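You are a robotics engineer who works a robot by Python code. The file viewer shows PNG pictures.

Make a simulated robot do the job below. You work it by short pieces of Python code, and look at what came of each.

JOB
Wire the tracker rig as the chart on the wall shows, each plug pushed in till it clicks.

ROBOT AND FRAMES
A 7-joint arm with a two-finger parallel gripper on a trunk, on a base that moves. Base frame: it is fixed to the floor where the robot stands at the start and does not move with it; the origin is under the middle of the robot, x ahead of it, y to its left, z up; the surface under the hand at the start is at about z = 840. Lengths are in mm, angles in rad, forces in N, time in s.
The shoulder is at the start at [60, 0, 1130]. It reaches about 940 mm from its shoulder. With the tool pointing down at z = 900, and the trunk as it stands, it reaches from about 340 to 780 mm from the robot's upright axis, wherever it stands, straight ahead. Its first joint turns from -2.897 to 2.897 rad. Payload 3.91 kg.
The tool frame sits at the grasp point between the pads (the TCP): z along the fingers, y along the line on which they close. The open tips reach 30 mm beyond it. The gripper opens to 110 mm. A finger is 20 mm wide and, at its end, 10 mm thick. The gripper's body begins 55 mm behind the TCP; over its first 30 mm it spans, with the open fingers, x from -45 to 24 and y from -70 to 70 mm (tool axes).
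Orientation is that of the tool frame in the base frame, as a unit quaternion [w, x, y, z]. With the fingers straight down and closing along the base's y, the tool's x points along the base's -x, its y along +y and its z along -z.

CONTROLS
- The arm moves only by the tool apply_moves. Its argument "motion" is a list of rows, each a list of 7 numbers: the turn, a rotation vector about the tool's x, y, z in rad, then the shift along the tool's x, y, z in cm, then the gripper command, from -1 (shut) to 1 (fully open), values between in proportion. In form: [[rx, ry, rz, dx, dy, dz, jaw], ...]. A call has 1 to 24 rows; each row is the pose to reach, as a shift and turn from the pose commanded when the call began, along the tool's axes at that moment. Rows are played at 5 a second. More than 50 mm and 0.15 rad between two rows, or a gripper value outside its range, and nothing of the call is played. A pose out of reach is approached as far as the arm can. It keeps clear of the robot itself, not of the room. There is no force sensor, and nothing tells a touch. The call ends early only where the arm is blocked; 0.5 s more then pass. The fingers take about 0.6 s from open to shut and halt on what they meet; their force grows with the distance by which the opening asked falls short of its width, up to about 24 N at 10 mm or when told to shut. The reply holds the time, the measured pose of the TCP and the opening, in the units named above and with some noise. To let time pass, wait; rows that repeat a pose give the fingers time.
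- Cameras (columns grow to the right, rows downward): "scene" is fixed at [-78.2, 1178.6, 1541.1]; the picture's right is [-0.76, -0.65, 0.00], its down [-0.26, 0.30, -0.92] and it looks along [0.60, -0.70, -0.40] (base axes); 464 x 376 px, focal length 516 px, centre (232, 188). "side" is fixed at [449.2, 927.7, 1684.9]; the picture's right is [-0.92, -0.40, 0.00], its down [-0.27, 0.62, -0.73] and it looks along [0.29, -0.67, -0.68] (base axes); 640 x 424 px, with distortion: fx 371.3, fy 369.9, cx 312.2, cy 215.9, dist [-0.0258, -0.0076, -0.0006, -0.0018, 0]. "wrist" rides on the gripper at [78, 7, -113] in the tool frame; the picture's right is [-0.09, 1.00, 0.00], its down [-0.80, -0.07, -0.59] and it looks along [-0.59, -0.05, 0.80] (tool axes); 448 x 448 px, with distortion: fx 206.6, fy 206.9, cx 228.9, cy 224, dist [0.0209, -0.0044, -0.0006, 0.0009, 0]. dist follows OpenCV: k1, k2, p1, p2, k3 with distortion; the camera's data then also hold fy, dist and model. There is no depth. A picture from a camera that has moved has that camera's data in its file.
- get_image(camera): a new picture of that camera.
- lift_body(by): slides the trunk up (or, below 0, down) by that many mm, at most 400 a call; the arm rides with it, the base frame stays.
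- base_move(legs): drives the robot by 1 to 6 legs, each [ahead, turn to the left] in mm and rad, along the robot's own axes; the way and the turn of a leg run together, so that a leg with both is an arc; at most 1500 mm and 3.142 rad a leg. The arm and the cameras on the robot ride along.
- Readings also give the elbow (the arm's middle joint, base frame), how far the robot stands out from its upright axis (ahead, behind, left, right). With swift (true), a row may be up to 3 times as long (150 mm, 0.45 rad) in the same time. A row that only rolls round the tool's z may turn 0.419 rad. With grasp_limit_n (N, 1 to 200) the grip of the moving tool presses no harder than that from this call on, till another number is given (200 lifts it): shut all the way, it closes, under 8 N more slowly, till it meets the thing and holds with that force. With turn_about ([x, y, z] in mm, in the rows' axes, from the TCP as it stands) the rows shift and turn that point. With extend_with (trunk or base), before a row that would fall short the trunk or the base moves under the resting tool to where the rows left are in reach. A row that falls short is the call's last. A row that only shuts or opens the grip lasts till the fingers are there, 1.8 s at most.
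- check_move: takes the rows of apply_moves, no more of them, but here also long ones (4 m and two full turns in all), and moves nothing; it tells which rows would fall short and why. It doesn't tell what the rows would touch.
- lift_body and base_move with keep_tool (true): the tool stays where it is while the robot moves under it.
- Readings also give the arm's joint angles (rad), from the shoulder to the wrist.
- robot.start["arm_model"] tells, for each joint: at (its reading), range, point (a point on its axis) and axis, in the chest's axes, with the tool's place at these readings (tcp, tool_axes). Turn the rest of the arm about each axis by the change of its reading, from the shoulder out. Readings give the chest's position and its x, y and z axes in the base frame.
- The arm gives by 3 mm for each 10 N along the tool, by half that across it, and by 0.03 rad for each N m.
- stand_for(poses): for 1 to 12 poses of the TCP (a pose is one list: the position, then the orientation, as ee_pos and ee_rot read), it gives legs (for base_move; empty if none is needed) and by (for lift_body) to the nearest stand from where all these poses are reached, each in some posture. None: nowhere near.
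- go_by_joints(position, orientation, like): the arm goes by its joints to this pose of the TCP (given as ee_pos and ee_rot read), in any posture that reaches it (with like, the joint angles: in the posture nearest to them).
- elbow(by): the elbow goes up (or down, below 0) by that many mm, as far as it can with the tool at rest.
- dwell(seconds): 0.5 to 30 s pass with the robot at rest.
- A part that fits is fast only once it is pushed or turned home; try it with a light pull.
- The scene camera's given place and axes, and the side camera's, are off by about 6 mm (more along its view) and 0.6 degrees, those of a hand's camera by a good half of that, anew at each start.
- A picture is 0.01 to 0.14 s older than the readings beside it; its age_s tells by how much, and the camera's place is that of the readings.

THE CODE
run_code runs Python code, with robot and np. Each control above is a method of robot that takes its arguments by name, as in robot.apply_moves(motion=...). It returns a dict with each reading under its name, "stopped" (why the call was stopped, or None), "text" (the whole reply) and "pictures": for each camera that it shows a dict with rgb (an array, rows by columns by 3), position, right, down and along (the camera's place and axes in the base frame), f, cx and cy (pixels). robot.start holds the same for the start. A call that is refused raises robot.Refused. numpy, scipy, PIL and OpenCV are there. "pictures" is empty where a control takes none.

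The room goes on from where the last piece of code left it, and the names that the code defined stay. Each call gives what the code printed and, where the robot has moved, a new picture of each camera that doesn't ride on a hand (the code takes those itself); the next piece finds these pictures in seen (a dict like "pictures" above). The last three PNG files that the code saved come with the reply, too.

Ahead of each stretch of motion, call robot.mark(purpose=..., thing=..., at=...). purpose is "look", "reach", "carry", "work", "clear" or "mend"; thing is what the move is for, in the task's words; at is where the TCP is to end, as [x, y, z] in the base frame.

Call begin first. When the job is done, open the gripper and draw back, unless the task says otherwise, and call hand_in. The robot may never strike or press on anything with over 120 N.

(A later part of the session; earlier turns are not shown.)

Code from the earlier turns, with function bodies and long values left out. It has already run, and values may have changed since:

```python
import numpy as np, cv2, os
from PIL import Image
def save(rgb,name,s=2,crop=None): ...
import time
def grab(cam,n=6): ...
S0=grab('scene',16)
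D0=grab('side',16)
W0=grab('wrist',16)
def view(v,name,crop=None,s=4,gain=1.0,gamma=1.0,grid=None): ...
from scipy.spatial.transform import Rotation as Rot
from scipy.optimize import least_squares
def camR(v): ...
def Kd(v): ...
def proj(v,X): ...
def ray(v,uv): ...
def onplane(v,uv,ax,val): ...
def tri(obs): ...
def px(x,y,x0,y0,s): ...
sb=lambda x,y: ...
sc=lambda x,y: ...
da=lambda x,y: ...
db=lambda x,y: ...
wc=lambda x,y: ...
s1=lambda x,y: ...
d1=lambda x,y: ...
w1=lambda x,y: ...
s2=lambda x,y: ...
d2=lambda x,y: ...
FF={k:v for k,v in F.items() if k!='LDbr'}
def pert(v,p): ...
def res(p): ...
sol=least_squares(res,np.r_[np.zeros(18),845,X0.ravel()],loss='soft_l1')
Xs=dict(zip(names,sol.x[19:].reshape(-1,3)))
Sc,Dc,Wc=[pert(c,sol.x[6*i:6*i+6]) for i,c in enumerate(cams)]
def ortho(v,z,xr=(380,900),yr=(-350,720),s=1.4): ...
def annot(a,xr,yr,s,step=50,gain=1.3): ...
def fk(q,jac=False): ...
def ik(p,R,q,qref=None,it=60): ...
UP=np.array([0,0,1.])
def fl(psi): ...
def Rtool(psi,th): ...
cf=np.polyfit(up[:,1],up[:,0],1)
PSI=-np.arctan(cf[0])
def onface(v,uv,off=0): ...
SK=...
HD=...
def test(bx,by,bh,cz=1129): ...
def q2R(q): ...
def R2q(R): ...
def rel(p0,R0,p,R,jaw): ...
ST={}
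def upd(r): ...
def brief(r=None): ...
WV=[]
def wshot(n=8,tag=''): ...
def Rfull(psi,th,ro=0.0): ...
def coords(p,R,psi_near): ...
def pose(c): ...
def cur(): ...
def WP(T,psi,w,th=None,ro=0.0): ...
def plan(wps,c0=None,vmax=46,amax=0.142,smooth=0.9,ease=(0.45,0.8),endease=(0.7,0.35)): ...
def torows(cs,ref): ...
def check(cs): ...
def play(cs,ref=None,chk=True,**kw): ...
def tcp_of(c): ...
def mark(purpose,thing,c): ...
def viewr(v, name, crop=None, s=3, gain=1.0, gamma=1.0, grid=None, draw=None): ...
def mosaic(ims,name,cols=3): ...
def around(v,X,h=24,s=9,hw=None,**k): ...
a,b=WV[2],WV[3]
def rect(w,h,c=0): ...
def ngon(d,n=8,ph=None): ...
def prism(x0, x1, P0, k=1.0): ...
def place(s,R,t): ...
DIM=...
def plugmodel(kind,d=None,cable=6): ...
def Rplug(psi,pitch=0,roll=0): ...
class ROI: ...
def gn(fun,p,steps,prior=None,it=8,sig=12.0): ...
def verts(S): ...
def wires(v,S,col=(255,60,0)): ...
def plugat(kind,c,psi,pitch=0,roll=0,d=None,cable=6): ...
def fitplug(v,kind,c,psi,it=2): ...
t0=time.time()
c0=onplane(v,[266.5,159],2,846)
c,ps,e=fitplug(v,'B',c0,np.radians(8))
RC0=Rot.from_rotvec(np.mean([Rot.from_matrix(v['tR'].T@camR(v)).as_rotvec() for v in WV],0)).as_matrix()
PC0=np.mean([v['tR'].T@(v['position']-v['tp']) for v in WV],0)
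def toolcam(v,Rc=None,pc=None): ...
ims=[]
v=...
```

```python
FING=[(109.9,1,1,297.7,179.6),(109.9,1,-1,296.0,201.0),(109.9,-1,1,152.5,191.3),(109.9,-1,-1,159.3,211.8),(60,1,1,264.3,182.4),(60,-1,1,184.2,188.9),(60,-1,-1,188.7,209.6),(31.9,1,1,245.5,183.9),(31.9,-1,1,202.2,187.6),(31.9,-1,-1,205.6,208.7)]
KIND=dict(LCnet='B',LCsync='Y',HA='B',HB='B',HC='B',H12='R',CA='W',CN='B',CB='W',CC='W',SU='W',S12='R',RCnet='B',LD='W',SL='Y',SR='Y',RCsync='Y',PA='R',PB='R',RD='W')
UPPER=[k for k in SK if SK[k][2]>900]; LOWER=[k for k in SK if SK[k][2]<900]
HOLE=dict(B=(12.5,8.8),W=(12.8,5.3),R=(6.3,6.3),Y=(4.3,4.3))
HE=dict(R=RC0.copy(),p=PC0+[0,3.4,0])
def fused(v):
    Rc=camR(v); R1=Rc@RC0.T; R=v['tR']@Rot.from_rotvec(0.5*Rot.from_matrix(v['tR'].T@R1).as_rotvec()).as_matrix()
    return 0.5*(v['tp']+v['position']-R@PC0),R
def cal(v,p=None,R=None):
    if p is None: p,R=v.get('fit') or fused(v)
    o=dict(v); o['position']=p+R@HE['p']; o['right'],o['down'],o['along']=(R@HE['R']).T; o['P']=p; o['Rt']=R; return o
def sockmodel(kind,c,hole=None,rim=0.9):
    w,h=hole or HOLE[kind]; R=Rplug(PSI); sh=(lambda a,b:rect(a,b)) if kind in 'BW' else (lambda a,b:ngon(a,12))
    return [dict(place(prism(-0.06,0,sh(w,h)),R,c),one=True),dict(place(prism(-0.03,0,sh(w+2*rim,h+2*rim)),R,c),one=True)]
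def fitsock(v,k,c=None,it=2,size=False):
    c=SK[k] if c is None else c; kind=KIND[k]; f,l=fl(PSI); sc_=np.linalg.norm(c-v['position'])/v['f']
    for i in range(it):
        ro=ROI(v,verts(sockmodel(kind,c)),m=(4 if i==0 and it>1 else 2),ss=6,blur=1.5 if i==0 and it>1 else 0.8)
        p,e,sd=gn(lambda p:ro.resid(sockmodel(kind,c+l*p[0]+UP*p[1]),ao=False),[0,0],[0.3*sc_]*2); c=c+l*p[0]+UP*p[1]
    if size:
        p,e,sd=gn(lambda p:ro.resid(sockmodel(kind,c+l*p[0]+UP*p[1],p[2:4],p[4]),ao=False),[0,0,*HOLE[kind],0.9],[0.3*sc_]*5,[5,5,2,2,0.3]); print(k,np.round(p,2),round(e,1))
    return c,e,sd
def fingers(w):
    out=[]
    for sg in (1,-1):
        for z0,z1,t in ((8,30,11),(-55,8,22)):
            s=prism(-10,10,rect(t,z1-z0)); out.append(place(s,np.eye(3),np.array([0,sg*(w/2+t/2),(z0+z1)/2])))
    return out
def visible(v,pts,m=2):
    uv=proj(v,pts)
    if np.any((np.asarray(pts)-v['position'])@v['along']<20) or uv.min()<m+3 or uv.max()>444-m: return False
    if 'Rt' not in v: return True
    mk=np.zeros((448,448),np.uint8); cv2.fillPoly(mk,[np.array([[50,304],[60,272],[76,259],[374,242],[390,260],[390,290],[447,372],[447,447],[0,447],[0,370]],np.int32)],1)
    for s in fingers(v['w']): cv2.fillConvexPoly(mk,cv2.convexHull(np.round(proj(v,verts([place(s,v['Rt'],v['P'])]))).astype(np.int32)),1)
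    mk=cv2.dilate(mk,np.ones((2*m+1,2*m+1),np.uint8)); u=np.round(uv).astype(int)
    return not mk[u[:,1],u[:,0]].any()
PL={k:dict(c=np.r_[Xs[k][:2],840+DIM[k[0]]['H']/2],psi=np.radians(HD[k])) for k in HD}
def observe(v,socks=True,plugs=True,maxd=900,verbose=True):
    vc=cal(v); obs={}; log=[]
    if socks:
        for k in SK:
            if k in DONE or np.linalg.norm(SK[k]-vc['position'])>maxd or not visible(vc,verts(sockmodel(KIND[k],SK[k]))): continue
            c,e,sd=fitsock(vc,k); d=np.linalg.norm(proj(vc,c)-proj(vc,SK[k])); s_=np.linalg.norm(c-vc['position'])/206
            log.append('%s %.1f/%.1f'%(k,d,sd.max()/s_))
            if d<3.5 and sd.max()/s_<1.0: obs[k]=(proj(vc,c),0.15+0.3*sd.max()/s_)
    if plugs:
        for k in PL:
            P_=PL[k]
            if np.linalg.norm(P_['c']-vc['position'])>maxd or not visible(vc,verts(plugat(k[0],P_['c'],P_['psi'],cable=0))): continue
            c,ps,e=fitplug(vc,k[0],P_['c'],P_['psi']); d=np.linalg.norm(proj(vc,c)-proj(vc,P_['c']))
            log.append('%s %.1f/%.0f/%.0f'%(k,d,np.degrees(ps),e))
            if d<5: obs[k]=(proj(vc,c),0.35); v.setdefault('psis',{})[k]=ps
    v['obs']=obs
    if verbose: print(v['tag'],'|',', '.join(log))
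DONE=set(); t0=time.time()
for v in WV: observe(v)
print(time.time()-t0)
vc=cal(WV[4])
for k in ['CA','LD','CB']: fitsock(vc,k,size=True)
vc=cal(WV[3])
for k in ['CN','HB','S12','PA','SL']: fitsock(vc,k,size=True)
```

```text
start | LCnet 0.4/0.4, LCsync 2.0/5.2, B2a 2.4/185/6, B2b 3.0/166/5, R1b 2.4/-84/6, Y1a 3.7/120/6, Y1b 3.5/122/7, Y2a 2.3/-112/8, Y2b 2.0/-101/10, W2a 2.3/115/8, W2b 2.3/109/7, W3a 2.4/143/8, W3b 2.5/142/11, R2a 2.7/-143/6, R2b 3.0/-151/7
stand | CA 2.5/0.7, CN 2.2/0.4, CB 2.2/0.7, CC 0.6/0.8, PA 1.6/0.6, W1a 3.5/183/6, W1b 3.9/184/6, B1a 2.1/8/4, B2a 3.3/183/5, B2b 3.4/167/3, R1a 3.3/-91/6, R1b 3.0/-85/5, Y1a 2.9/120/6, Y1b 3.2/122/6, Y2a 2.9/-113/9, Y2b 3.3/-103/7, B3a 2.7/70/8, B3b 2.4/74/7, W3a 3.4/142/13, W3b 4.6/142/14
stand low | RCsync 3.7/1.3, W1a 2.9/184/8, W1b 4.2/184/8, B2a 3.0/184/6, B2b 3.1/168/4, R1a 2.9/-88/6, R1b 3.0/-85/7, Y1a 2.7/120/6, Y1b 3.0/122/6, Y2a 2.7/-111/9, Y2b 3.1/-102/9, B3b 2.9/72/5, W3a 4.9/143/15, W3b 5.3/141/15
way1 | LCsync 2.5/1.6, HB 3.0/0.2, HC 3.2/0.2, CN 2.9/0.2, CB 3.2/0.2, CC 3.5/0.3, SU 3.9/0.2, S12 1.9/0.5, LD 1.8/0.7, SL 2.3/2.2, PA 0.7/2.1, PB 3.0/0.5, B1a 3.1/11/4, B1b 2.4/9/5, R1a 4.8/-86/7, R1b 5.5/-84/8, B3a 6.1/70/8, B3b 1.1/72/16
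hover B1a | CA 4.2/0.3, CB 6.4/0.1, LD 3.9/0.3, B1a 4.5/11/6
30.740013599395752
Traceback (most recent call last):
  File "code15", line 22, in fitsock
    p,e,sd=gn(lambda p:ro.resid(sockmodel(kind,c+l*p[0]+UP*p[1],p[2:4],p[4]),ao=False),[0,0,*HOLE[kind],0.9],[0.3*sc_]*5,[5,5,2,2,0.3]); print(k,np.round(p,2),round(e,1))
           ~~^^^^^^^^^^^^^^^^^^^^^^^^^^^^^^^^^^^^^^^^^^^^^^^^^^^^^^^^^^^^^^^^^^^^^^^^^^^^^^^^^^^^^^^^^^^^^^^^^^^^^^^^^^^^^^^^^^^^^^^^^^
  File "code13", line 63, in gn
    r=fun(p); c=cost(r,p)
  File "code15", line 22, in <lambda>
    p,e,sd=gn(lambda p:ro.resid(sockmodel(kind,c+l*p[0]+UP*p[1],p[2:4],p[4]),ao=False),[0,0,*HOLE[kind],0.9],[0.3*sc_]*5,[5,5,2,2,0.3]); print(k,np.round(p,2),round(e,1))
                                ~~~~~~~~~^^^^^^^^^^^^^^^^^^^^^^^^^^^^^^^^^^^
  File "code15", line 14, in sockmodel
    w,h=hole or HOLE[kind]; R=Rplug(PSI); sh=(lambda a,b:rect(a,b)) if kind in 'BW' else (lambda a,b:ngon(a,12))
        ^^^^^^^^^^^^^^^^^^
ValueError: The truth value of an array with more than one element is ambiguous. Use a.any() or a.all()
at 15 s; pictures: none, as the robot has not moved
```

```python
def sockmodel(kind,c,hole=None,rim=0.9):
    w,h=HOLE[kind] if hole is None else hole; R=Rplug(PSI); sh=(lambda a,b:rect(a,b)) if kind in 'BW' else (lambda a,b:ngon(a,12))
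    return [dict(place(prism(-0.06,0,sh(w,h)),R,c),one=True),dict(place(prism(-0.03,0,sh(w+2*rim,h+2*rim)),R,c),one=True)]
from scipy.sparse import lil_matrix
FIXOBS=[{k:(o[0][1],0.4) for k,o in FF.items() if k in SK or k in PL},{k:(o[1][1],0.5) for k,o in FF.items() if k in SK or k in PL}]
for k,uv in dict(LD=sb(497,739),SL=sc(390,597),SR=sc(762,460),RCsync=sc(1084,336),PA=sc(508,811),PB=sc(688,744),RD=sc(1022,598)).items(): FIXOBS[0][k]=(uv,0.6)
RIG=dict(x0=cf[1],psi=PSI,zu=963.,zl=867.,zt=840.); FPAR=[9.3,0.0,30.0]
PL0={k:PL[k]['c'].copy() for k in PL}
def ba(verbose=True):
    global PSI,Sc,Dc
    views=[v for v in WV if v.get('obs')]; sk=list(SK); pl=list(PL0); nv=len(views); fu=[fused(v) for v in views]
    o1=6+3+12+5; o2=o1+6*nv; o3=o2+3*len(sk)
    def unpack(p):
        x0,psi,zu,zl,zt=p[21:26]; f,l=fl(psi); X={}
        for i,k in enumerate(sk):
            a=p[o2+3*i:o2+3*i+3]; X[k]=np.array([x0,0,(zu if k in UPPER else zl)+a[2]])+l*a[1]+f*a[0]
        for i,k in enumerate(pl): X[k]=np.r_[p[o3+2*i:o3+2*i+2],zt+DIM[k[0]]['H']/2]
        return X
    def res(p,rep=False):
        Rc=RC0@Rot.from_rotvec(p[:3]).as_matrix(); pc=PC0+p[3:6]; X=unpack(p); r=[p[:3]/0.006,p[3:6]/3.5,(p[6:9]-[10,0,30])/[0.8,0.5,0.4]]
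        tc=toolcam(W0,Rc,pc); Fg=np.array(FING)
        e=proj(tc,np.c_[Fg[:,2]*p[6],Fg[:,1]*(Fg[:,0]/2+p[7]),np.full(len(Fg),p[8])])-Fg[:,3:]; r.append(e.ravel()/0.4)
        if rep: print('fingers rms',np.sqrt(np.mean(e**2)).round(2))
        for i,c in enumerate([S0,D0]):
            q=p[9+6*i:15+6*i]; o=FIXOBS[i]; e=proj(pert(c,q),np.array([X[k] for k in o]))-np.array([o[k][0] for k in o])
            r+=[q[:3]/0.008,q[3:]/6,(e/np.array([o[k][1] for k in o])[:,None]).ravel()]
            if rep: print('fixed rms',np.sqrt(np.mean(e**2)).round(2))
        for i,v in enumerate(views):
            q=p[o1+6*i:o1+6*i+6]; R=fu[i][1]@Rot.from_rotvec(q[:3]).as_matrix(); P_=fu[i][0]+q[3:]; o=v['obs']
            vc=dict(v); vc['position']=P_+R@pc; vc['right'],vc['down'],vc['along']=(R@Rc).T
            e=proj(vc,np.array([X[k] for k in o]))-np.array([o[k][0] for k in o])
            r+=[q[:3]/0.0012,q[3:]/0.55,(e/np.array([o[k][1] for k in o])[:,None]).ravel()]
            if rep:
                v['fit']=(P_,R)
                if verbose is True or i>=nv-verbose: print(v['tag'],'n',len(o),'rms',np.sqrt(np.mean(e**2)).round(2),np.round(q[3:],1),np.round(q[:3]*1000,1),[(k,np.round(x,1).tolist()) for k,x in zip(o,e) if np.abs(x).max()>0.9])
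        a=p[o2:o3].reshape(-1,3); r+=[a[:,0]/0.15,a[:,2]/0.1]
        for k,(Xk,s_) in KNOWN.items(): r.append((X[k]-Xk)/s_)
        return np.concatenate(r)
    f,l=fl(RIG['psi'])
    p0=np.r_[Rot.from_matrix(RC0.T@HE['R']).as_rotvec(),HE['p']-PC0,FPAR,FIXP,RIG['x0'],RIG['psi'],RIG['zu'],RIG['zl'],RIG['zt'],np.zeros(6*nv),np.ravel([[0,(SK[k]-[RIG['x0'],0,0])@l,0] for k in sk]),np.ravel([PL0[k][:2] for k in pl])]
    s=least_squares(res,p0,loss='soft_l1',f_scale=1.5,x_scale='jac',max_nfev=25); p=s.x; res(p,True)
    sd=np.sqrt(np.diag(np.linalg.inv(s.jac.T@s.jac)))
    HE['R']=RC0@Rot.from_rotvec(p[:3]).as_matrix(); HE['p']=PC0+p[3:6]; FPAR[:]=p[6:9]; FIXP[:]=p[9:21]
    RIG.update(zip(['x0','psi','zu','zl','zt'],map(float,p[21:26]))); PSI=RIG['psi']; X=unpack(p)
    for k in sk: SK[k]=X[k]
    for k in pl: PL0[k]=X[k]
    Sc,Dc=pert(S0,p[9:15]),pert(D0,p[15:21])
    print('HE',np.round(p[:3],4),np.round(HE['p'],2),'sd',np.round(sd[:3],4),np.round(sd[3:6],2),'finger',np.round(p[6:9],2)); print({k:round(x,4) for k,x in RIG.items()},'sd',np.round(sd[21:26],3))
KNOWN={}; FIXP=list(sol.x[:12])
# keep also the fits that lay further off than the first gate
def observe(v,socks=True,plugs=True,maxd=900,verbose=True,gate=3.5):
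    vc=cal(v); obs={}; log=[]
    if socks:
        for k in SK:
            if k in DONE or np.linalg.norm(SK[k]-vc['position'])>maxd or not visible(vc,verts(sockmodel(KIND[k],SK[k]))): continue
            c,e,sd=fitsock(vc,k); d=np.linalg.norm(proj(vc,c)-proj(vc,SK[k])); s_=np.linalg.norm(c-vc['position'])/206
            log.append('%s %.1f/%.1f'%(k,d,sd.max()/s_))
            if d<gate and sd.max()/s_<1.0: obs[k]=(proj(vc,c),0.15+0.3*sd.max()/s_)
    if plugs:
        for k in PL:
            P_=PL[k]
            if np.linalg.norm(P_['c']-vc['position'])>maxd or not visible(vc,verts(plugat(k[0],P_['c'],P_['psi'],cable=0))): continue
            c,ps,e=fitplug(vc,k[0],P_['c'],P_['psi']); d=np.linalg.norm(proj(vc,c)-proj(vc,P_['c']))
            log.append('%s %.1f/%.0f/%.0f'%(k,d,np.degrees(ps),e))
            if d<gate: obs[k]=(proj(vc,c),0.35); v.setdefault('psis',{})[k]=ps
    v['obs']=obs
    if verbose: print(v['tag'],'|',', '.join(log))
WV[3]['obs'].pop('B3b',None)
ba()
for k in PL:
    PL[k]['c']=PL0[k].copy(); a=[v['psis'][k] for v in WV[:3] if k in v.get('psis',{})]
    if a: PL[k]['psi']=float(np.median(a))
for v in WV[3:]: observe(v)
ba()
vc=cal(WV[4])
for k in ['CA','LD','CB']: fitsock(vc,k,size=True)
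vc=cal(WV[3])
for k in ['CN','HB','S12','PA','SL']: fitsock(vc,k,size=True)
```

```text
fingers rms 0.23
fixed rms 0.39
fixed rms 0.29
start n 14 rms 0.41 [-0.1  0.3 -0.4] [ 0.1 -0.4 -1.6] [('LCnet', [1.5, -0.1]), ('Y1a', [-1.1, -0.1])]
stand n 20 rms 0.68 [ 0.3 -0.4  0.2] [ 0.7  0.  -0.8] [('CC', [1.9, -1.0]), ('PA', [0.2, -1.6]), ('B3a', [3.1, 0.6]), ('W3b', [-0.9, -0.0])]
stand low n 12 rms 0.21 [-0.3  0.4  0.9] [0.3 0.1 0.8] []
way1 n 11 rms 0.35 [ 0.1 -0.5 -0.5] [-1.2  0.3  2.2] [('PB', [0.1, -1.2])]
hover B1a n 1 rms 0.02 [0.1 0.  0.1] [-0. -0.  0.] []
HE [ 0.0002 -0.0033  0.0007] [  78.8    10.71 -113.96] sd [0.0023 0.0017 0.0016] [0.46 0.32 0.92] finger [ 9.36  0.69 30.  ]
{'x0': 834.5964, 'psi': -0.0861, 'zu': 962.7141, 'zl': 867.0276, 'zt': 840.6996} sd [1.755 0.003 1.02  1.229 1.207]
way1 | LCsync 1.5/0.5, HB 0.3/0.2, HC 0.1/0.2, CN 0.1/0.2, CB 0.2/0.3, CC 0.4/0.3, SU 1.0/0.2, S12 0.3/0.4, LD 2.2/0.4, SL 1.8/0.5, PA 4.2/0.5, PB 3.3/0.5, B1a 0.2/11/4, B1b 0.4/9/5, R1a 0.5/-87/8, R1b 1.2/-84/8, B3a 5.6/69/8, B3b 2.1/74/9
hover B1a | CA 0.4/0.3, CB 0.7/0.1, CC 1.9/0.1, LD 2.5/0.2, B1a 0.1/11/6, B1b 0.4/10/6
fingers rms 0.26
fixed rms 0.39
fixed rms 0.29
start n 14 rms 0.45 [-0.1  0.1 -0.2] [-0.2 -0.9 -0.8] [('LCnet', [1.9, 0.1]), ('Y1a', [-1.0, -0.1])]
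stand n 20 rms 0.7 [ 0.4 -0.1  0.1] [ 0.2 -0.  -0.7] [('CC', [1.8, -1.2]), ('PA', [0.2, -1.9]), ('B3a', [3.1, 0.5])]
stand low n 12 rms 0.17 [-0.1  0.5  0.7] [ 0.  -0.   0.9] []
way1 n 16 rms 0.21 [ 0.1 -0.2 -0.8] [-0.   0.7  0.2] []
hover B1a n 6 rms 0.08 [-0.3 -0.2  0.2] [ 0.6  0.2 -0. ] []
HE [-0.0011 -0.0048 -0.0027] [  79.19   11.1  -114.27] sd [0.0021 0.0015 0.0014] [0.44 0.29 0.91] finger [ 9.43  0.77 29.93]
{'x0': 835.1828, 'psi': -0.0849, 'zu': 962.98, 'zl': 867.0283, 'zt': 840.0569} sd [1.388 0.002 0.84  0.914 1.018]
CA [1.000e-02 0.000e+00 1.306e+01 5.220e+00 8.900e-01] 2.2
LD [-0.05  0.1  13.02  5.18  0.87] 2.7
CB [-0.02  0.   12.77  5.02  0.86] 2.7
CN [ 0.25  0.12 13.31  7.2   0.89] 1.8
HB [ 0.   0.  12.5  8.8  0.9] 3.1
S12 [ 0.07 -0.33  5.87  6.3   0.83] 9.5
PA [0.  0.  6.3 6.3 0.9] 4.1
SL [-0.03  0.03  4.06  4.3   0.92] 1.5
at 15 s; pictures: none, as the robot has not moved
```

```python
def fitdims(kind,pairs,keys,it=8):
    # pairs: (view, plug name); each gets its own x,y,psi
    items=[]
    for v,k in pairs:
        vc=cal(v); c,ps,e=fitplug(vc,kind,np.r_[PL[k]['c'][:2],RIG['zt']+DIM[kind]['H']/2],PL[k]['psi']); items.append((vc,c,ps,ROI(vc,verts(plugat(kind,c,ps,cable=0)),m=3,ss=4)))
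    n=len(keys)
    def fun(p):
        d=dict(DIM[kind]); d.update(zip(keys,p[:n]))
        if kind in 'RY': d['H']=d['W']
        return np.concatenate([ro.resid(plugat(kind,[p[n+3*i],p[n+3*i+1],RIG['zt']+d['H']/2],p[n+3*i+2],d=d)) for i,(_,_,_,ro) in enumerate(items)])
    p0=np.r_[[DIM[kind][k] for k in keys],np.ravel([[c[0],c[1],ps] for _,c,ps,_ in items])]
    p,e,sd=gn(fun,p0,[0.5]*n+[0.4,0.4,0.025]*len(items),[3]*n+[3,3,0.2]*len(items),it=it)
    print(kind,dict(zip(keys,np.round(p[:n],2))),np.round(sd[:n],2),round(e,1)); return dict(zip(keys,map(float,p[:n])))
for k in PL: PL[k]['c']=PL0[k].copy()
t0=time.time()
dB=fitdims('B',[(WV[4],'B1a'),(WV[4],'B1b'),(WV[2],'B2a'),(WV[2],'B2b'),(WV[3],'B3b')],['L','W','H','tl','tw','th','bl','bd'])
dW=fitdims('W',[(WV[2],'W1a'),(WV[2],'W1b'),(WV[2],'W3a'),(WV[1],'W1a'),(WV[1],'W3a')],['L','W','H','tl','tw','th','bl','bd'])
dY=fitdims('Y',[(WV[2],'Y1a'),(WV[2],'Y1b'),(WV[2],'Y2a'),(WV[2],'Y2b')],['L','W','tl','tw','bl','bd'])
dR=fitdims('R',[(WV[3],'R1a'),(WV[3],'R1b'),(WV[2],'R1b'),(WV[0],'R2b')],['L','W','tl','tw','bl','bd'])
print(time.time()-t0)
DIM['B'].update(dB)
vc=cal(WV[4]); c,ps,e=fitplug(vc,'B',np.r_[PL['B1a']['c'][:2],RIG['zt']+DIM['B']['H']/2],PL['B1a']['psi']); print(c,np.degrees(ps),e)
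mosaic([around(vc,c,22,12,gain=1.3),around(vc,c,22,12,gain=1.3,draw=wires(vc,plugat('B',c,ps))),around(vc,SK['CB'],11,24,gain=1.6),around(vc,SK['CA'],11,24,gain=1.6)],'a.png',2)
```

```text
B {'L': np.float64(25.44), 'W': np.float64(13.51), 'H': np.float64(10.63), 'tl': np.float64(11.77), 'tw': np.float64(11.65), 'th': np.float64(6.84), 'bl': np.float64(9.76), 'bd': np.float64(7.65)} [0.22 0.23 0.25 0.26 0.33 0.4  0.27 0.22] 5.8
W {'L': np.float64(26.87), 'W': np.float64(16.54), 'H': np.float64(9.98), 'tl': np.float64(6.59), 'tw': np.float64(12.71), 'th': np.float64(3.05), 'bl': np.float64(10.03), 'bd': np.float64(7.18)} [0.12 0.17 0.21 0.2  0.3  0.35 0.19 0.4 ] 8.5
Y {'L': np.float64(24.38), 'W': np.float64(10.17), 'tl': np.float64(13.01), 'tw': np.float64(4.14), 'bl': np.float64(10.8), 'bd': np.float64(4.58)} [0.31 0.27 0.48 0.3  0.31 0.5 ] 6.5
R {'L': np.float64(22.72), 'W': np.float64(11.29), 'tl': np.float64(8.79), 'tw': np.float64(5.84), 'bl': np.float64(11.33), 'bd': np.float64(6.88)} [0.34 0.28 0.63 0.7  0.39 0.51] 5.8
51.482518672943115
[814.09400392 443.62129538 845.37413083] 10.858373942520947 5.13927498887053
at 15 s; pictures: a.png
```

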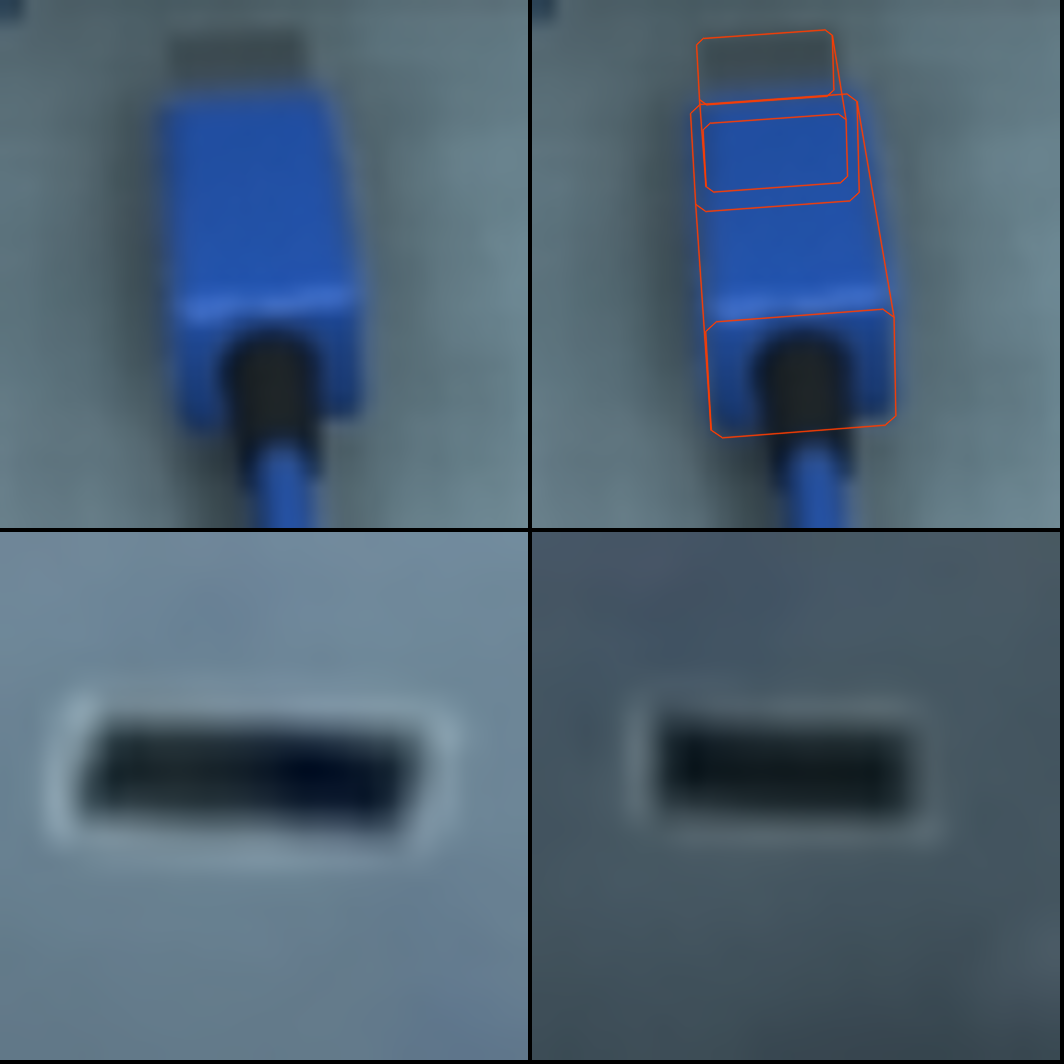

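```python
DIM['B'].update(L=25.5,W=13.6,H=11.0,tl=12,tw=11.7,th=7.2,bl=10,bd=7.5)
DIM['W'].update(L=26.3,W=16.2,H=9.5,tl=9,tw=12,th=4.5,bl=10,bd=7.2)
DIM['Y'].update(L=24.4,W=10.2,H=10.2,tl=14,tw=3.6,th=3.6,bl=10.5,bd=6.5)
DIM['R'].update(L=23,W=11.3,H=11.3,tl=9.5,tw=5.5,th=5.5,bl=11,bd=7)
def setref(v):
    p,R=v.get('fit') or fused(v); ST['p']=p.copy(); ST['R']=R.copy()
def hold(c,w): c=c.copy(); c[6]=w; return c
setref(WV[4])
g=WP([c[0],c[1],RIG['zt']+6.0],ps,30)
cs=plan([WP(g[:3]+[-2,0,14],ps,30),g],vmax=30,smooth=0.4,endease=(0.5,0.2))
play(cs+[g,hold(g,0)])
v=wshot(14,'grasp B1a')
vc=cal(v); viewr(vc,'a.png',(170,160,290,255),9,1.3,0.9,10,draw=wires(vc,plugat('B',c,ps)));
```

```text
t 16.1 tip [812.5 443.8 846.8] psi 10.8 th 30.2 roll 0.1 w 13.2 q [-0.33  0.72  0.09  1.72 -0.57  0.21  0.64] stop: None
  rows 6 err [-1.6  0.1  0.7] [-0.0004  0.003   0.0009]
at 16 s; pictures: scene, side, a.png
```

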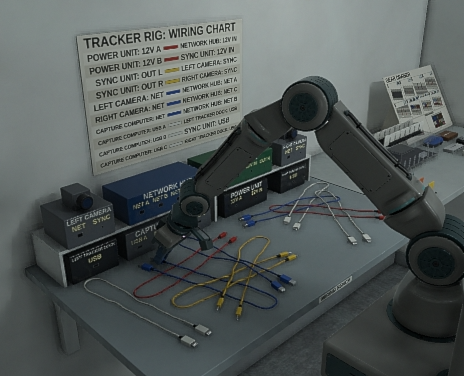

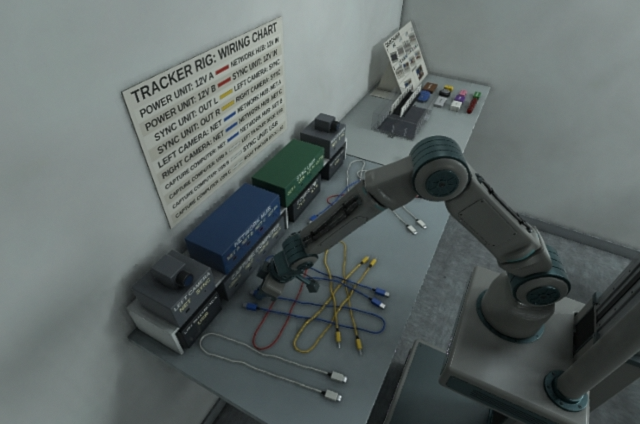

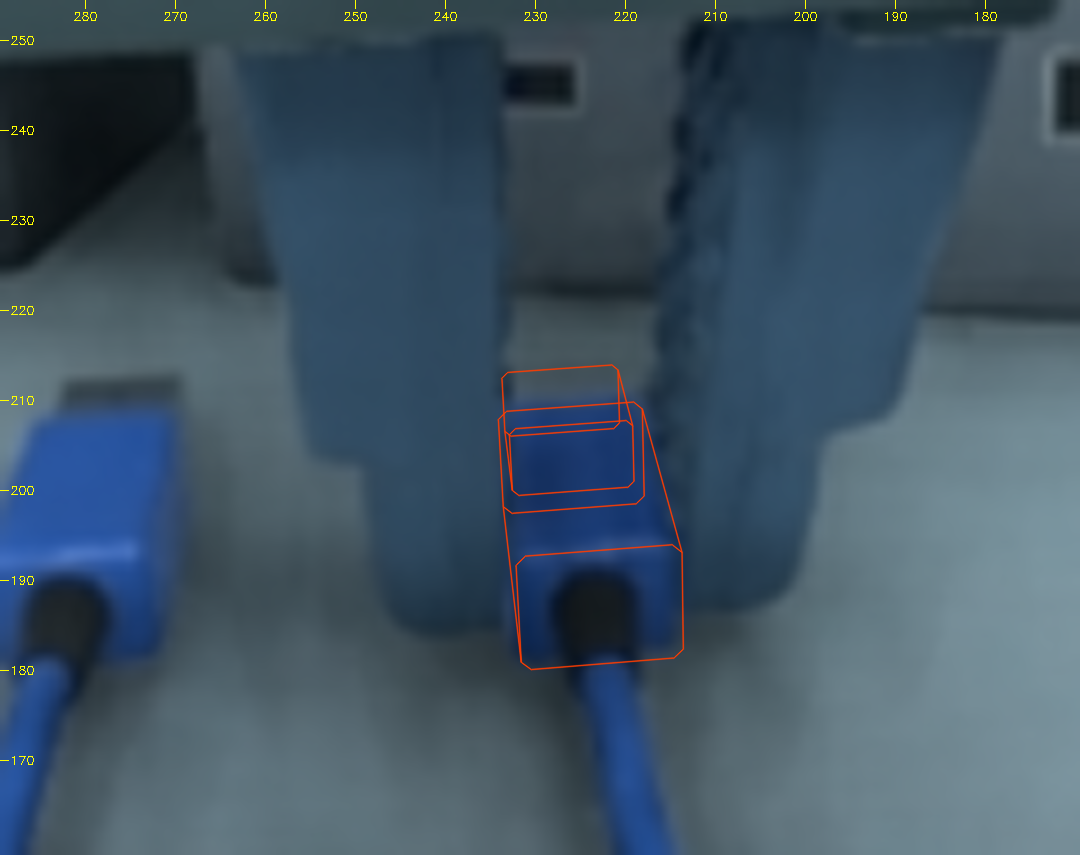

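```python
PL.pop('B1a')
def localize(v,verbose=True,sp=0.55):
    o=v['obs']; p0,R0=fused(v)
    if not o: v['fit']=(p0,R0); return
    X=np.array([SK[k] if k in SK else PL[k]['c'] for k in o]); U=np.array([o[k][0] for k in o]); S=np.array([o[k][1] for k in o])[:,None]+0.1
    def res(q): return np.r_[q[:3]/0.0012,q[3:]/sp,((proj(cal(v,p0+q[3:],R0@Rot.from_rotvec(q[:3]).as_matrix()),X)-U)/S).ravel()]
    s=least_squares(res,np.zeros(6),loss='soft_l1',x_scale=[.001]*3+[.5]*3); q=s.x; v['fit']=(p0+q[3:],R0@Rot.from_rotvec(q[:3]).as_matrix())
    if verbose: print(' localized',np.round(q[3:],2),np.round(q[:3]*1000,1),'rms',np.sqrt(np.mean((s.fun[6:].reshape(-1,2)*S)**2)).round(2))
def fingers_fine(w):
    out=[]; g=w/2+FPAR[1]*0.5
    for sg in (1,-1):
        out.append(place(prism(-9.6,9.6,rect(11,85,1.0)),np.eye(3),np.array([0,sg*(g+5.5),-12.5])))
        out.append(place(prism(-9.6,9.6,rect(8,62)),np.eye(3),np.array([0,sg*(g+14),-24.])))
    return out
def inhand_fit(v,kind,Rp,tp,prior=(1.5,0.6,0.5,0.03),show=True):
    # plug pose (Rp,tp) in the tool frame; frees: along, across, up, pitch
    tc=toolcam(v,HE['R'],HE['p']); M=plugmodel(kind,cable=5)
    def pp(p): return Rp@Rplug(0,p[3]),tp+Rp@p[:3]
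    ro=ROI(tc,verts([place(s,Rp,tp) for s in plugmodel(kind,cable=0)]),m=2,ss=4); base=ro.cast(fingers_fine(v['w']))
    p,e,sd=gn(lambda p:ro.resid([place(s,*pp(p)) for s in M],base,ao=False),np.zeros(4),[0.4,0.25,0.25,0.02],prior,sig=6)
    if show: print(' in hand d(along,across,up,pitch)',np.round(p,3),'sd',np.round(sd,3),'e',round(e,1))
    return pp(p)
observe(v,maxd=330); localize(v)
P_,R_=v['fit']; Rp=R_.T@Rplug(coords(P_,R_,0)[3]); tp=R_.T@(c-P_); print(tp); tp[1]=0
Rp2,tp2=inhand_fit(v,'B',Rp,tp); print(tp2)
HAND=dict(kind='B',Rp=Rp,tp=tp)
def for_plug(c,psi,w=0,pitch=0.0):
    R=Rplug(psi,pitch)@HAND['Rp'].T; return np.r_[coords(c-R@HAND['tp'],R,psi),w]
def at_socket(k,gap,dy=0,dz=0,w=0):
    # gap: distance of the plug's tip from the unit's face
    d=DIM[KIND[k]]; f,l=fl(PSI); return for_plug(SK[k]-f*(d['L']/2+d['tl']+gap)+l*dy+UP*dz,PSI,w)
setref(v); pre=at_socket('CN',9,dy=1.5); print(pre)
mark('carry','blue cable plug to CAPTURE COMPUTER: NET',at_socket('CN',-12))
c0=cur()
play(plan([np.r_[c0[:3]+[-2,0,22],c0[3:]],at_socket('CN',22,dy=6,dz=2),pre],vmax=25,smooth=0.5))
v=wshot(14,'pre CN'); observe(v,maxd=330)
vc=cal(v); viewr(vc,'a.png',(170,170,290,255),9,1.3,0.9,10,draw=wires(vc,[place(s,vc['Rt']@Rp,vc['P']+vc['Rt']@tp) for s in plugmodel('B')])+[(proj(vc,SK['CN']),(0,255,0))]);
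```

```text
grasp B1a | CB 0.4/0.1
 localized [ 0.06  0.19 -0.13] [-0.1  0.  -0. ] rms 0.03
[-0.28091083 -0.62308914 31.6160906 ]
 in hand d(along,across,up,pitch) [ 0.3    0.054 -0.067  0.012] sd [0.744 0.137 0.408 0.015] e 4.8
[-0.50667729  0.05390362 31.82498396]
[ 8.33961352e+02  3.96040675e+02  8.68281004e+02 -8.49245975e-02
  5.27806691e-01  2.34501049e-05  0.00000000e+00]
t 17.5 tip [835.3 395.7 867.5] psi -4.8 th 30.0 roll 0.2 w 13.2 q [-0.36  0.71 -0.01  1.65 -0.54  0.33  0.83] stop: None
  rows 5 err [ 1.3 -0.3 -0.8] [ 0.001  -0.0035  0.0038]
pre CN | CA 1.0/0.2, CB 0.8/0.1, CC 0.8/0.1, B1b 2.1/10/7
at 18 s; pictures: scene, side, a.png
```

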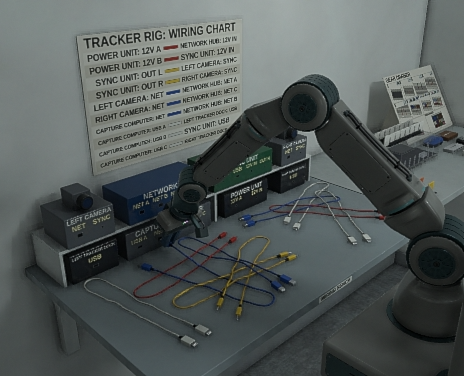

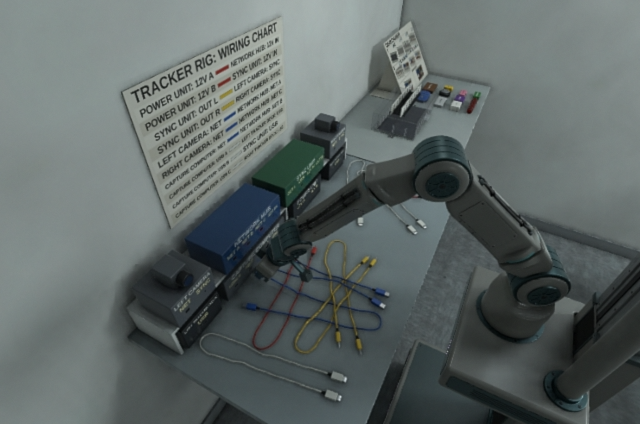

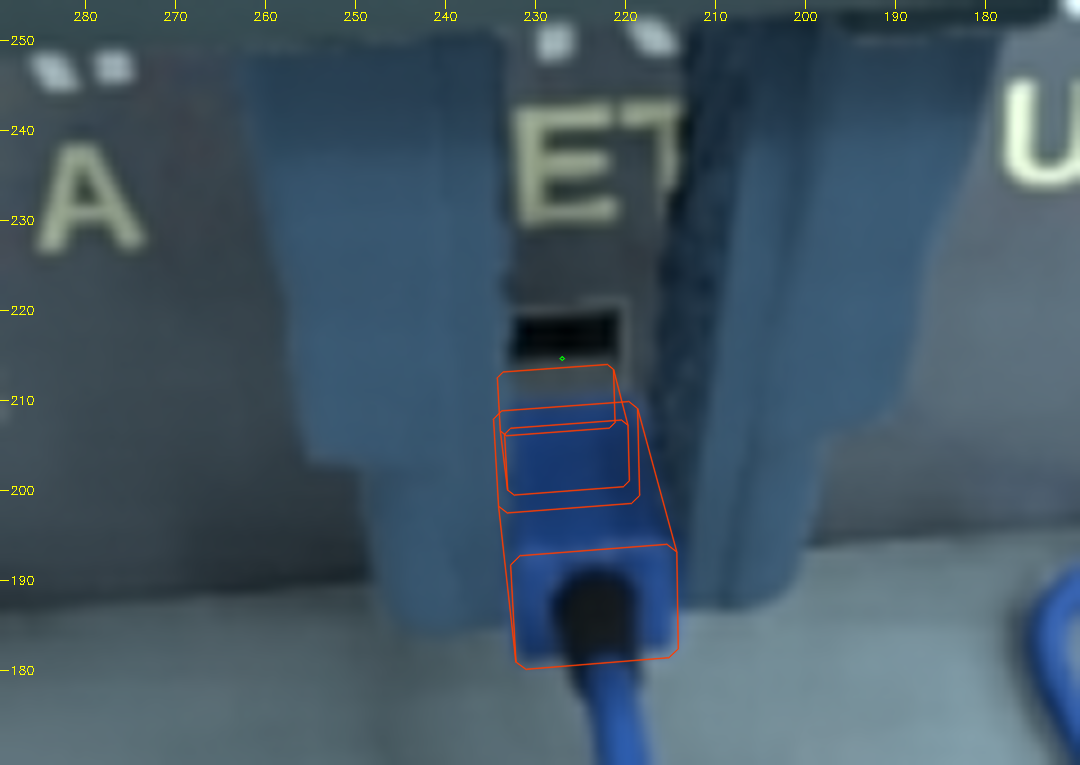

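```python
v=WV[-1]; v['obs'].pop('B1b',None); ba(verbose=3)
def align(v,k,fitplug_=True,prior=(1.0,0.4,0.5,0.025)):
    kind=KIND[k]; vc=cal(v); P_,R_=vc['P'],vc['Rt']; f,l=fl(PSI); M=plugmodel(kind,cable=5); Rp,tp=HAND['Rp'],HAND['tp']
    W_=lambda S:[place(s,R_,P_) for s in S]
    def pp(p): return Rp@Rplug(0,p[3]),tp+Rp@p[:3]
    pts=np.vstack([verts(W_([place(s,Rp,tp) for s in plugmodel(kind,cable=0)])),verts(sockmodel(kind,SK[k]))])
    ro=ROI(vc,pts,m=2,ss=4,blur=0.8); base=ro.cast(W_(fingers_fine(v['w'])))
    S=lambda p:W_([place(s,*pp(p)) for s in M])+sockmodel(kind,SK[k]+l*p[4]+UP*p[5])
    p,e,sd=gn(lambda p:ro.resid(S(p),base,ao=False),np.zeros(6),[0.4,0.25,0.25,0.02,0.25,0.25],list(prior)+[1.5,1.5],sig=6)
    R2,t2=pp(p); d=DIM[kind]; tipx=np.array([d['L']/2+d['tl'],0,0])
    tip0=P_+R_@(tp+Rp@tipx); tip=P_+R_@(t2+R2@tipx); so=SK[k]+l*p[4]+UP*p[5]; B=np.array([f,l,UP])
    print(' plug d(along,across,up,pitch)',np.round(p[:4],3),'socket d(y,z)',np.round(p[4:],2),'sd',np.round(sd,2),'e %.1f'%e)
    print(' socket-tip (ahead,left,up): map',np.round(B@(SK[k]-tip0),2),'picture',np.round(B@(so-tip),2))
    u=np.round(proj(vc,pts).mean(0)); crop=(u[0]-20,u[1]-24,u[0]+20,u[1]+26)
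    sm=sockmodel(kind,so)[0]; hole=proj(vc,np.vstack([sm['A'],sm['A'][:1]]))
    ims=[viewr(v,None,crop,11,1.7,0.9),viewr(v,None,crop,11,1.7,0.9,draw=wires(vc,S(p))+[(hole,(0,255,0))])]
    return dict(p=p,map=B@(SK[k]-tip0),pic=B@(so-tip),ims=ims,R2=R2,t2=t2)
DIM['B'].update(th=7.8,H=11.2); HOLE['B']=(12.6,8.7); HOLE['W']=(13.0,5.3)
al=align(v,'CN'); mosaic(al['ims'],'a.png',2)
```

```text
fingers rms 0.26
fixed rms 0.39
fixed rms 0.29
hover B1a n 6 rms 0.08 [-0.1 -0.3  0.3] [ 0.7  0.1 -0. ] []
grasp B1a n 1 rms 0.01 [0.1 0.2 0. ] [-0.1 -0.  -0.1] []
pre CN n 3 rms 0.06 [-0.5 -0.1 -0.3] [ 0.2  0.1 -0.2] []
HE [-0.0017 -0.0046 -0.0028] [  79.3    11.08 -114.29] sd [0.0019 0.0014 0.0013] [0.41 0.28 0.89] finger [ 9.44  0.79 29.92]
{'x0': 835.2488, 'psi': -0.0851, 'zu': 963.1693, 'zl': 867.2559, 'zt': 840.5423} sd [1.276 0.002 0.708 0.725 0.917]
 plug d(along,across,up,pitch) [0.674 0.095 0.084 0.014] socket d(y,z) [-0.01  0.21] sd [0.57 0.09 0.34 0.01 0.3  0.26] e 5.3
 socket-tip (ahead,left,up): map [ 8.48 -1.16  1.28] picture [ 7.81 -1.27  1.06]
at 18 s; pictures: a.png
```

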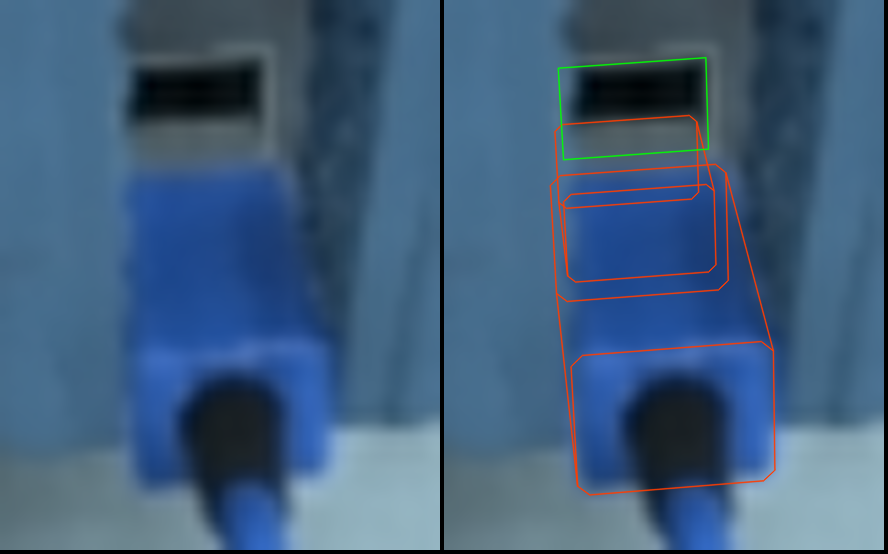

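```python
def shifted(c,a=0,b=0,u=0,w=None):
    f,l=fl(PSI); c=c.copy(); c[:3]+=f*a+l*b+UP*u
    if w is not None: c[6]=w
    return c
def depth_report(v,k,observe_=True):
    if observe_: observe(v,plugs=False,maxd=330,verbose=False); v['obs'].pop(k,None); localize(v,False)
    P_,R_=v['fit']; d=DIM[KIND[k]]; f,l=fl(PSI); tip=P_+R_@(HAND['tp']+HAND['Rp']@[d['L']/2+d['tl'],0,0])
    e=np.array([f,l,UP])@(tip-SK[k]); print(' tip if not slipped (in,left,up)',np.round(e,2),'n obs',len(v['obs'])); return e
def closeup(v,name=None,s=9,draw=None): return viewr(v,name,(196,174,254,236),s,1.6,0.9,10,draw=draw)
setref(v); c0=cur(); d=0.5*(al['map']+al['pic']); print(d)
mark('work','blue cable plug into CAPTURE COMPUTER: NET',shifted(c0,d[0]+12,d[1],d[2]))
play([shifted(c0,a,d[1],d[2]) for a in (d[0]-5,d[0]-2,d[0]+1,d[0]+4)],chk=False)
va=v; v=wshot(12,'in4 CN'); depth_report(v,'CN'); inhand_fit(v,'B',HAND['Rp'],HAND['tp'])
mosaic([closeup(va),closeup(v)],'a.png',2)
```

```text
[ 8.14752152 -1.21655511  1.16771026]
t 18.8 tip [844.9 392.4 869. ] psi -4.7 th 29.6 roll 0.1 w 13.2 q [-0.33  0.73  0.02  1.61 -0.53  0.36  0.8 ] stop: None
  rows 4 err [-1.7 -0.9  0.5] [ 0.0005 -0.0086 -0.0011]
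 tip if not slipped (in,left,up) [ 1.94 -0.18 -0.41] n obs 3
 in hand d(along,across,up,pitch) [ 1.103 -0.011 -0.102  0.014] sd [0.667 0.1   0.375 0.013] e 5.2
at 19 s; pictures: scene, side, a.png
```

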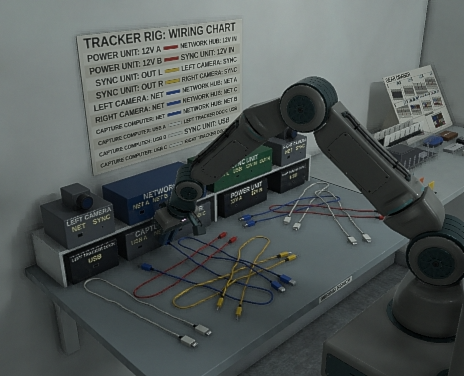

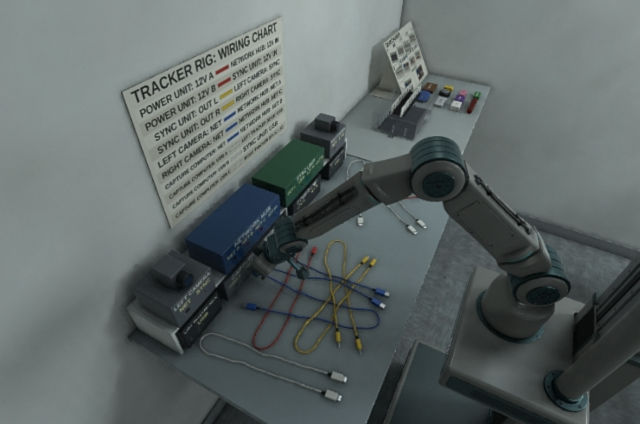

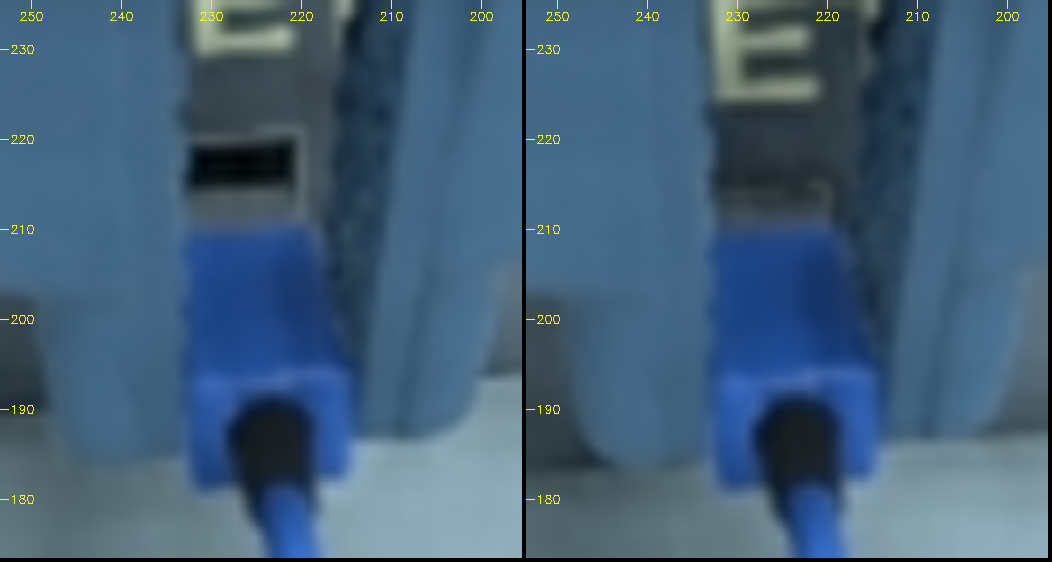

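```python
def nudge(steps,**kw):
    c0=ST['cmd'].copy(); return play([shifted(c0,*s) for s in steps],ref=pose(c0),chk=False,**kw)
nudge([(2,0,0.1),(4,0,0.2),(6,0,0.2)])
va=v; v=wshot(12,'in10 CN'); depth_report(v,'CN'); inhand_fit(v,'B',HAND['Rp'],HAND['tp'])
mosaic([closeup(va),closeup(v)],'a.png',2)
```

```text
t 19.7 tip [849.5 393.3 868.8] psi -4.8 th 29.7 roll -0.0 w 13.2 q [-0.33  0.74  0.02  1.59 -0.53  0.37  0.8 ] stop: None
  rows 3 err [-3.   0.5  0.2] [-0.     -0.0066 -0.0029]
 tip if not slipped (in,left,up) [ 5.95  0.12 -0.45] n obs 3
 in hand d(along,across,up,pitch) [0.783 0.034 0.393 0.03 ] sd [0.631 0.099 0.355 0.012] e 6.2
at 20 s; pictures: scene, side, a.png
```

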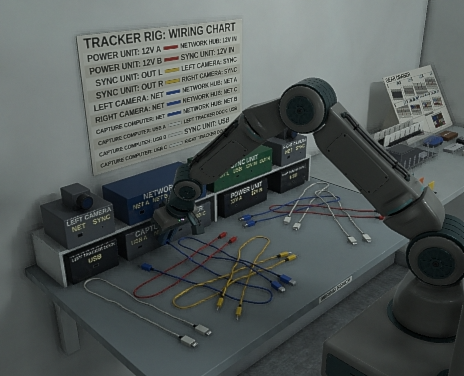

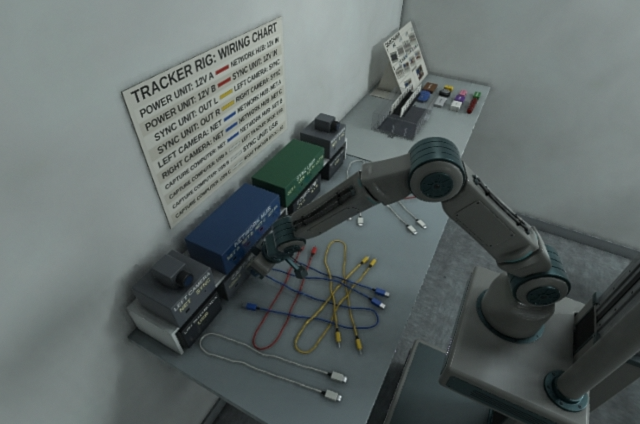

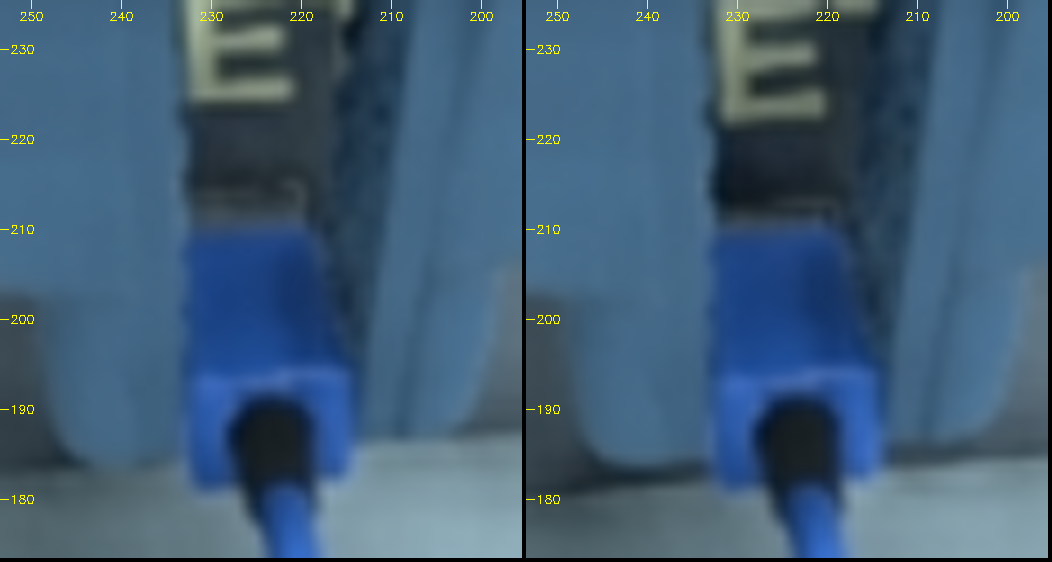

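```python
nudge([(3,0,0),(6,0,0),(8,0,0)])
va=v; v=wshot(12,'in18 CN'); depth_report(v,'CN'); inhand_fit(v,'B',HAND['Rp'],HAND['tp'])
mosaic([closeup(va),closeup(v)],'a.png',2)
```

```text
t 20.4 tip [854.6 393.7 869. ] psi -4.9 th 29.5 roll -0.1 w 13.2 q [-0.32  0.75  0.03  1.56 -0.52  0.39  0.78] stop: None
  rows 3 err [-5.9  1.5  0.3] [-0.0025 -0.0104 -0.0045]
 tip if not slipped (in,left,up) [11.62  0.03 -0.33] n obs 3
 in hand d(along,across,up,pitch) [ 0.89  -0.043  0.002  0.007] sd [0.677 0.099 0.387 0.012] e 6.0
at 20 s; pictures: scene, side, a.png
```

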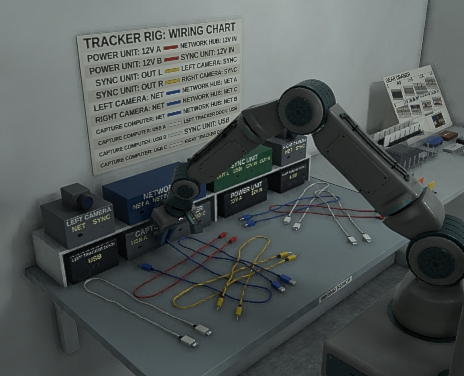

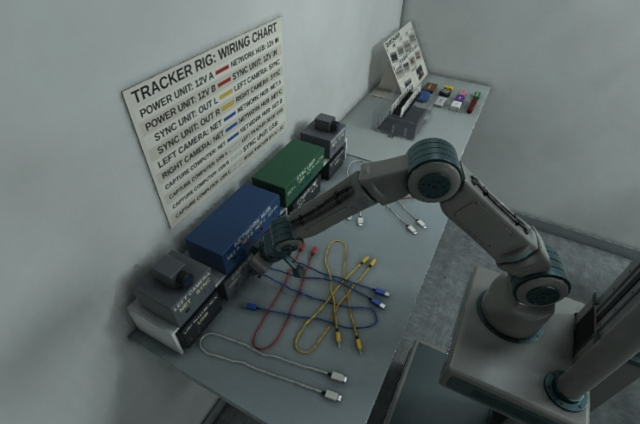

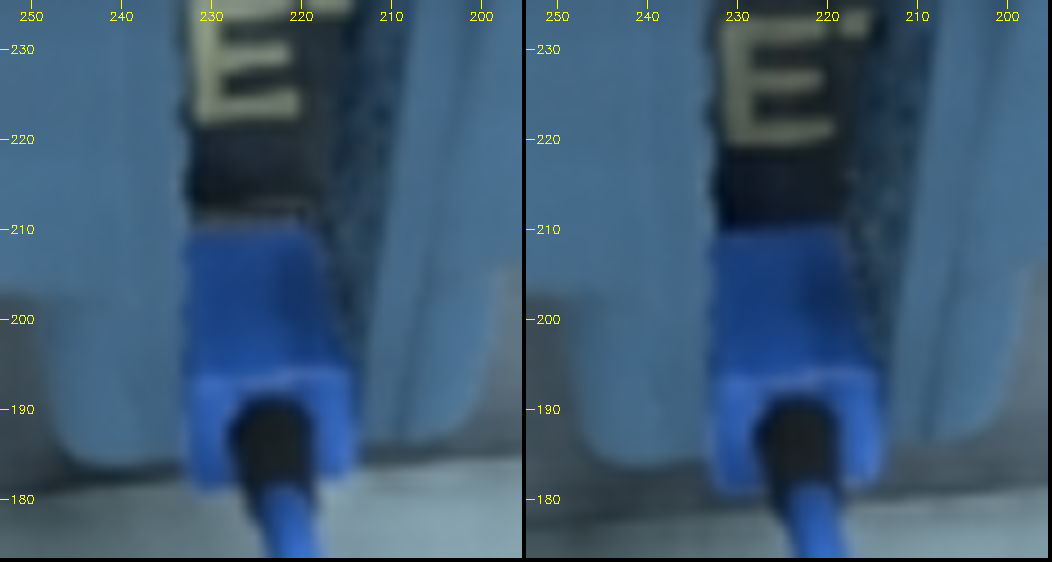

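```python
nudge([(1.5,0,0),(3,0,0)])
va=v; v=wshot(12,'in21 CN'); depth_report(v,'CN'); inhand_fit(v,'B',HAND['Rp'],HAND['tp'])
mosaic([closeup(va),closeup(v)],'a.png',2)
```

```text
t 20.9 tip [854.7 393.7 869.1] psi -4.8 th 29.3 roll -0.1 w 13.2 q [-0.31  0.76  0.04  1.55 -0.52  0.39  0.77] stop: None
  rows 2 err [-8.8  1.8  0.5] [ 0.     -0.0129 -0.0032]
 tip if not slipped (in,left,up) [11.53  0.03 -0.35] n obs 3
 in hand d(along,across,up,pitch) [ 0.837 -0.081  0.012  0.007] sd [0.66  0.098 0.376 0.012] e 6.0
at 21 s; pictures: scene, side, a.png
```

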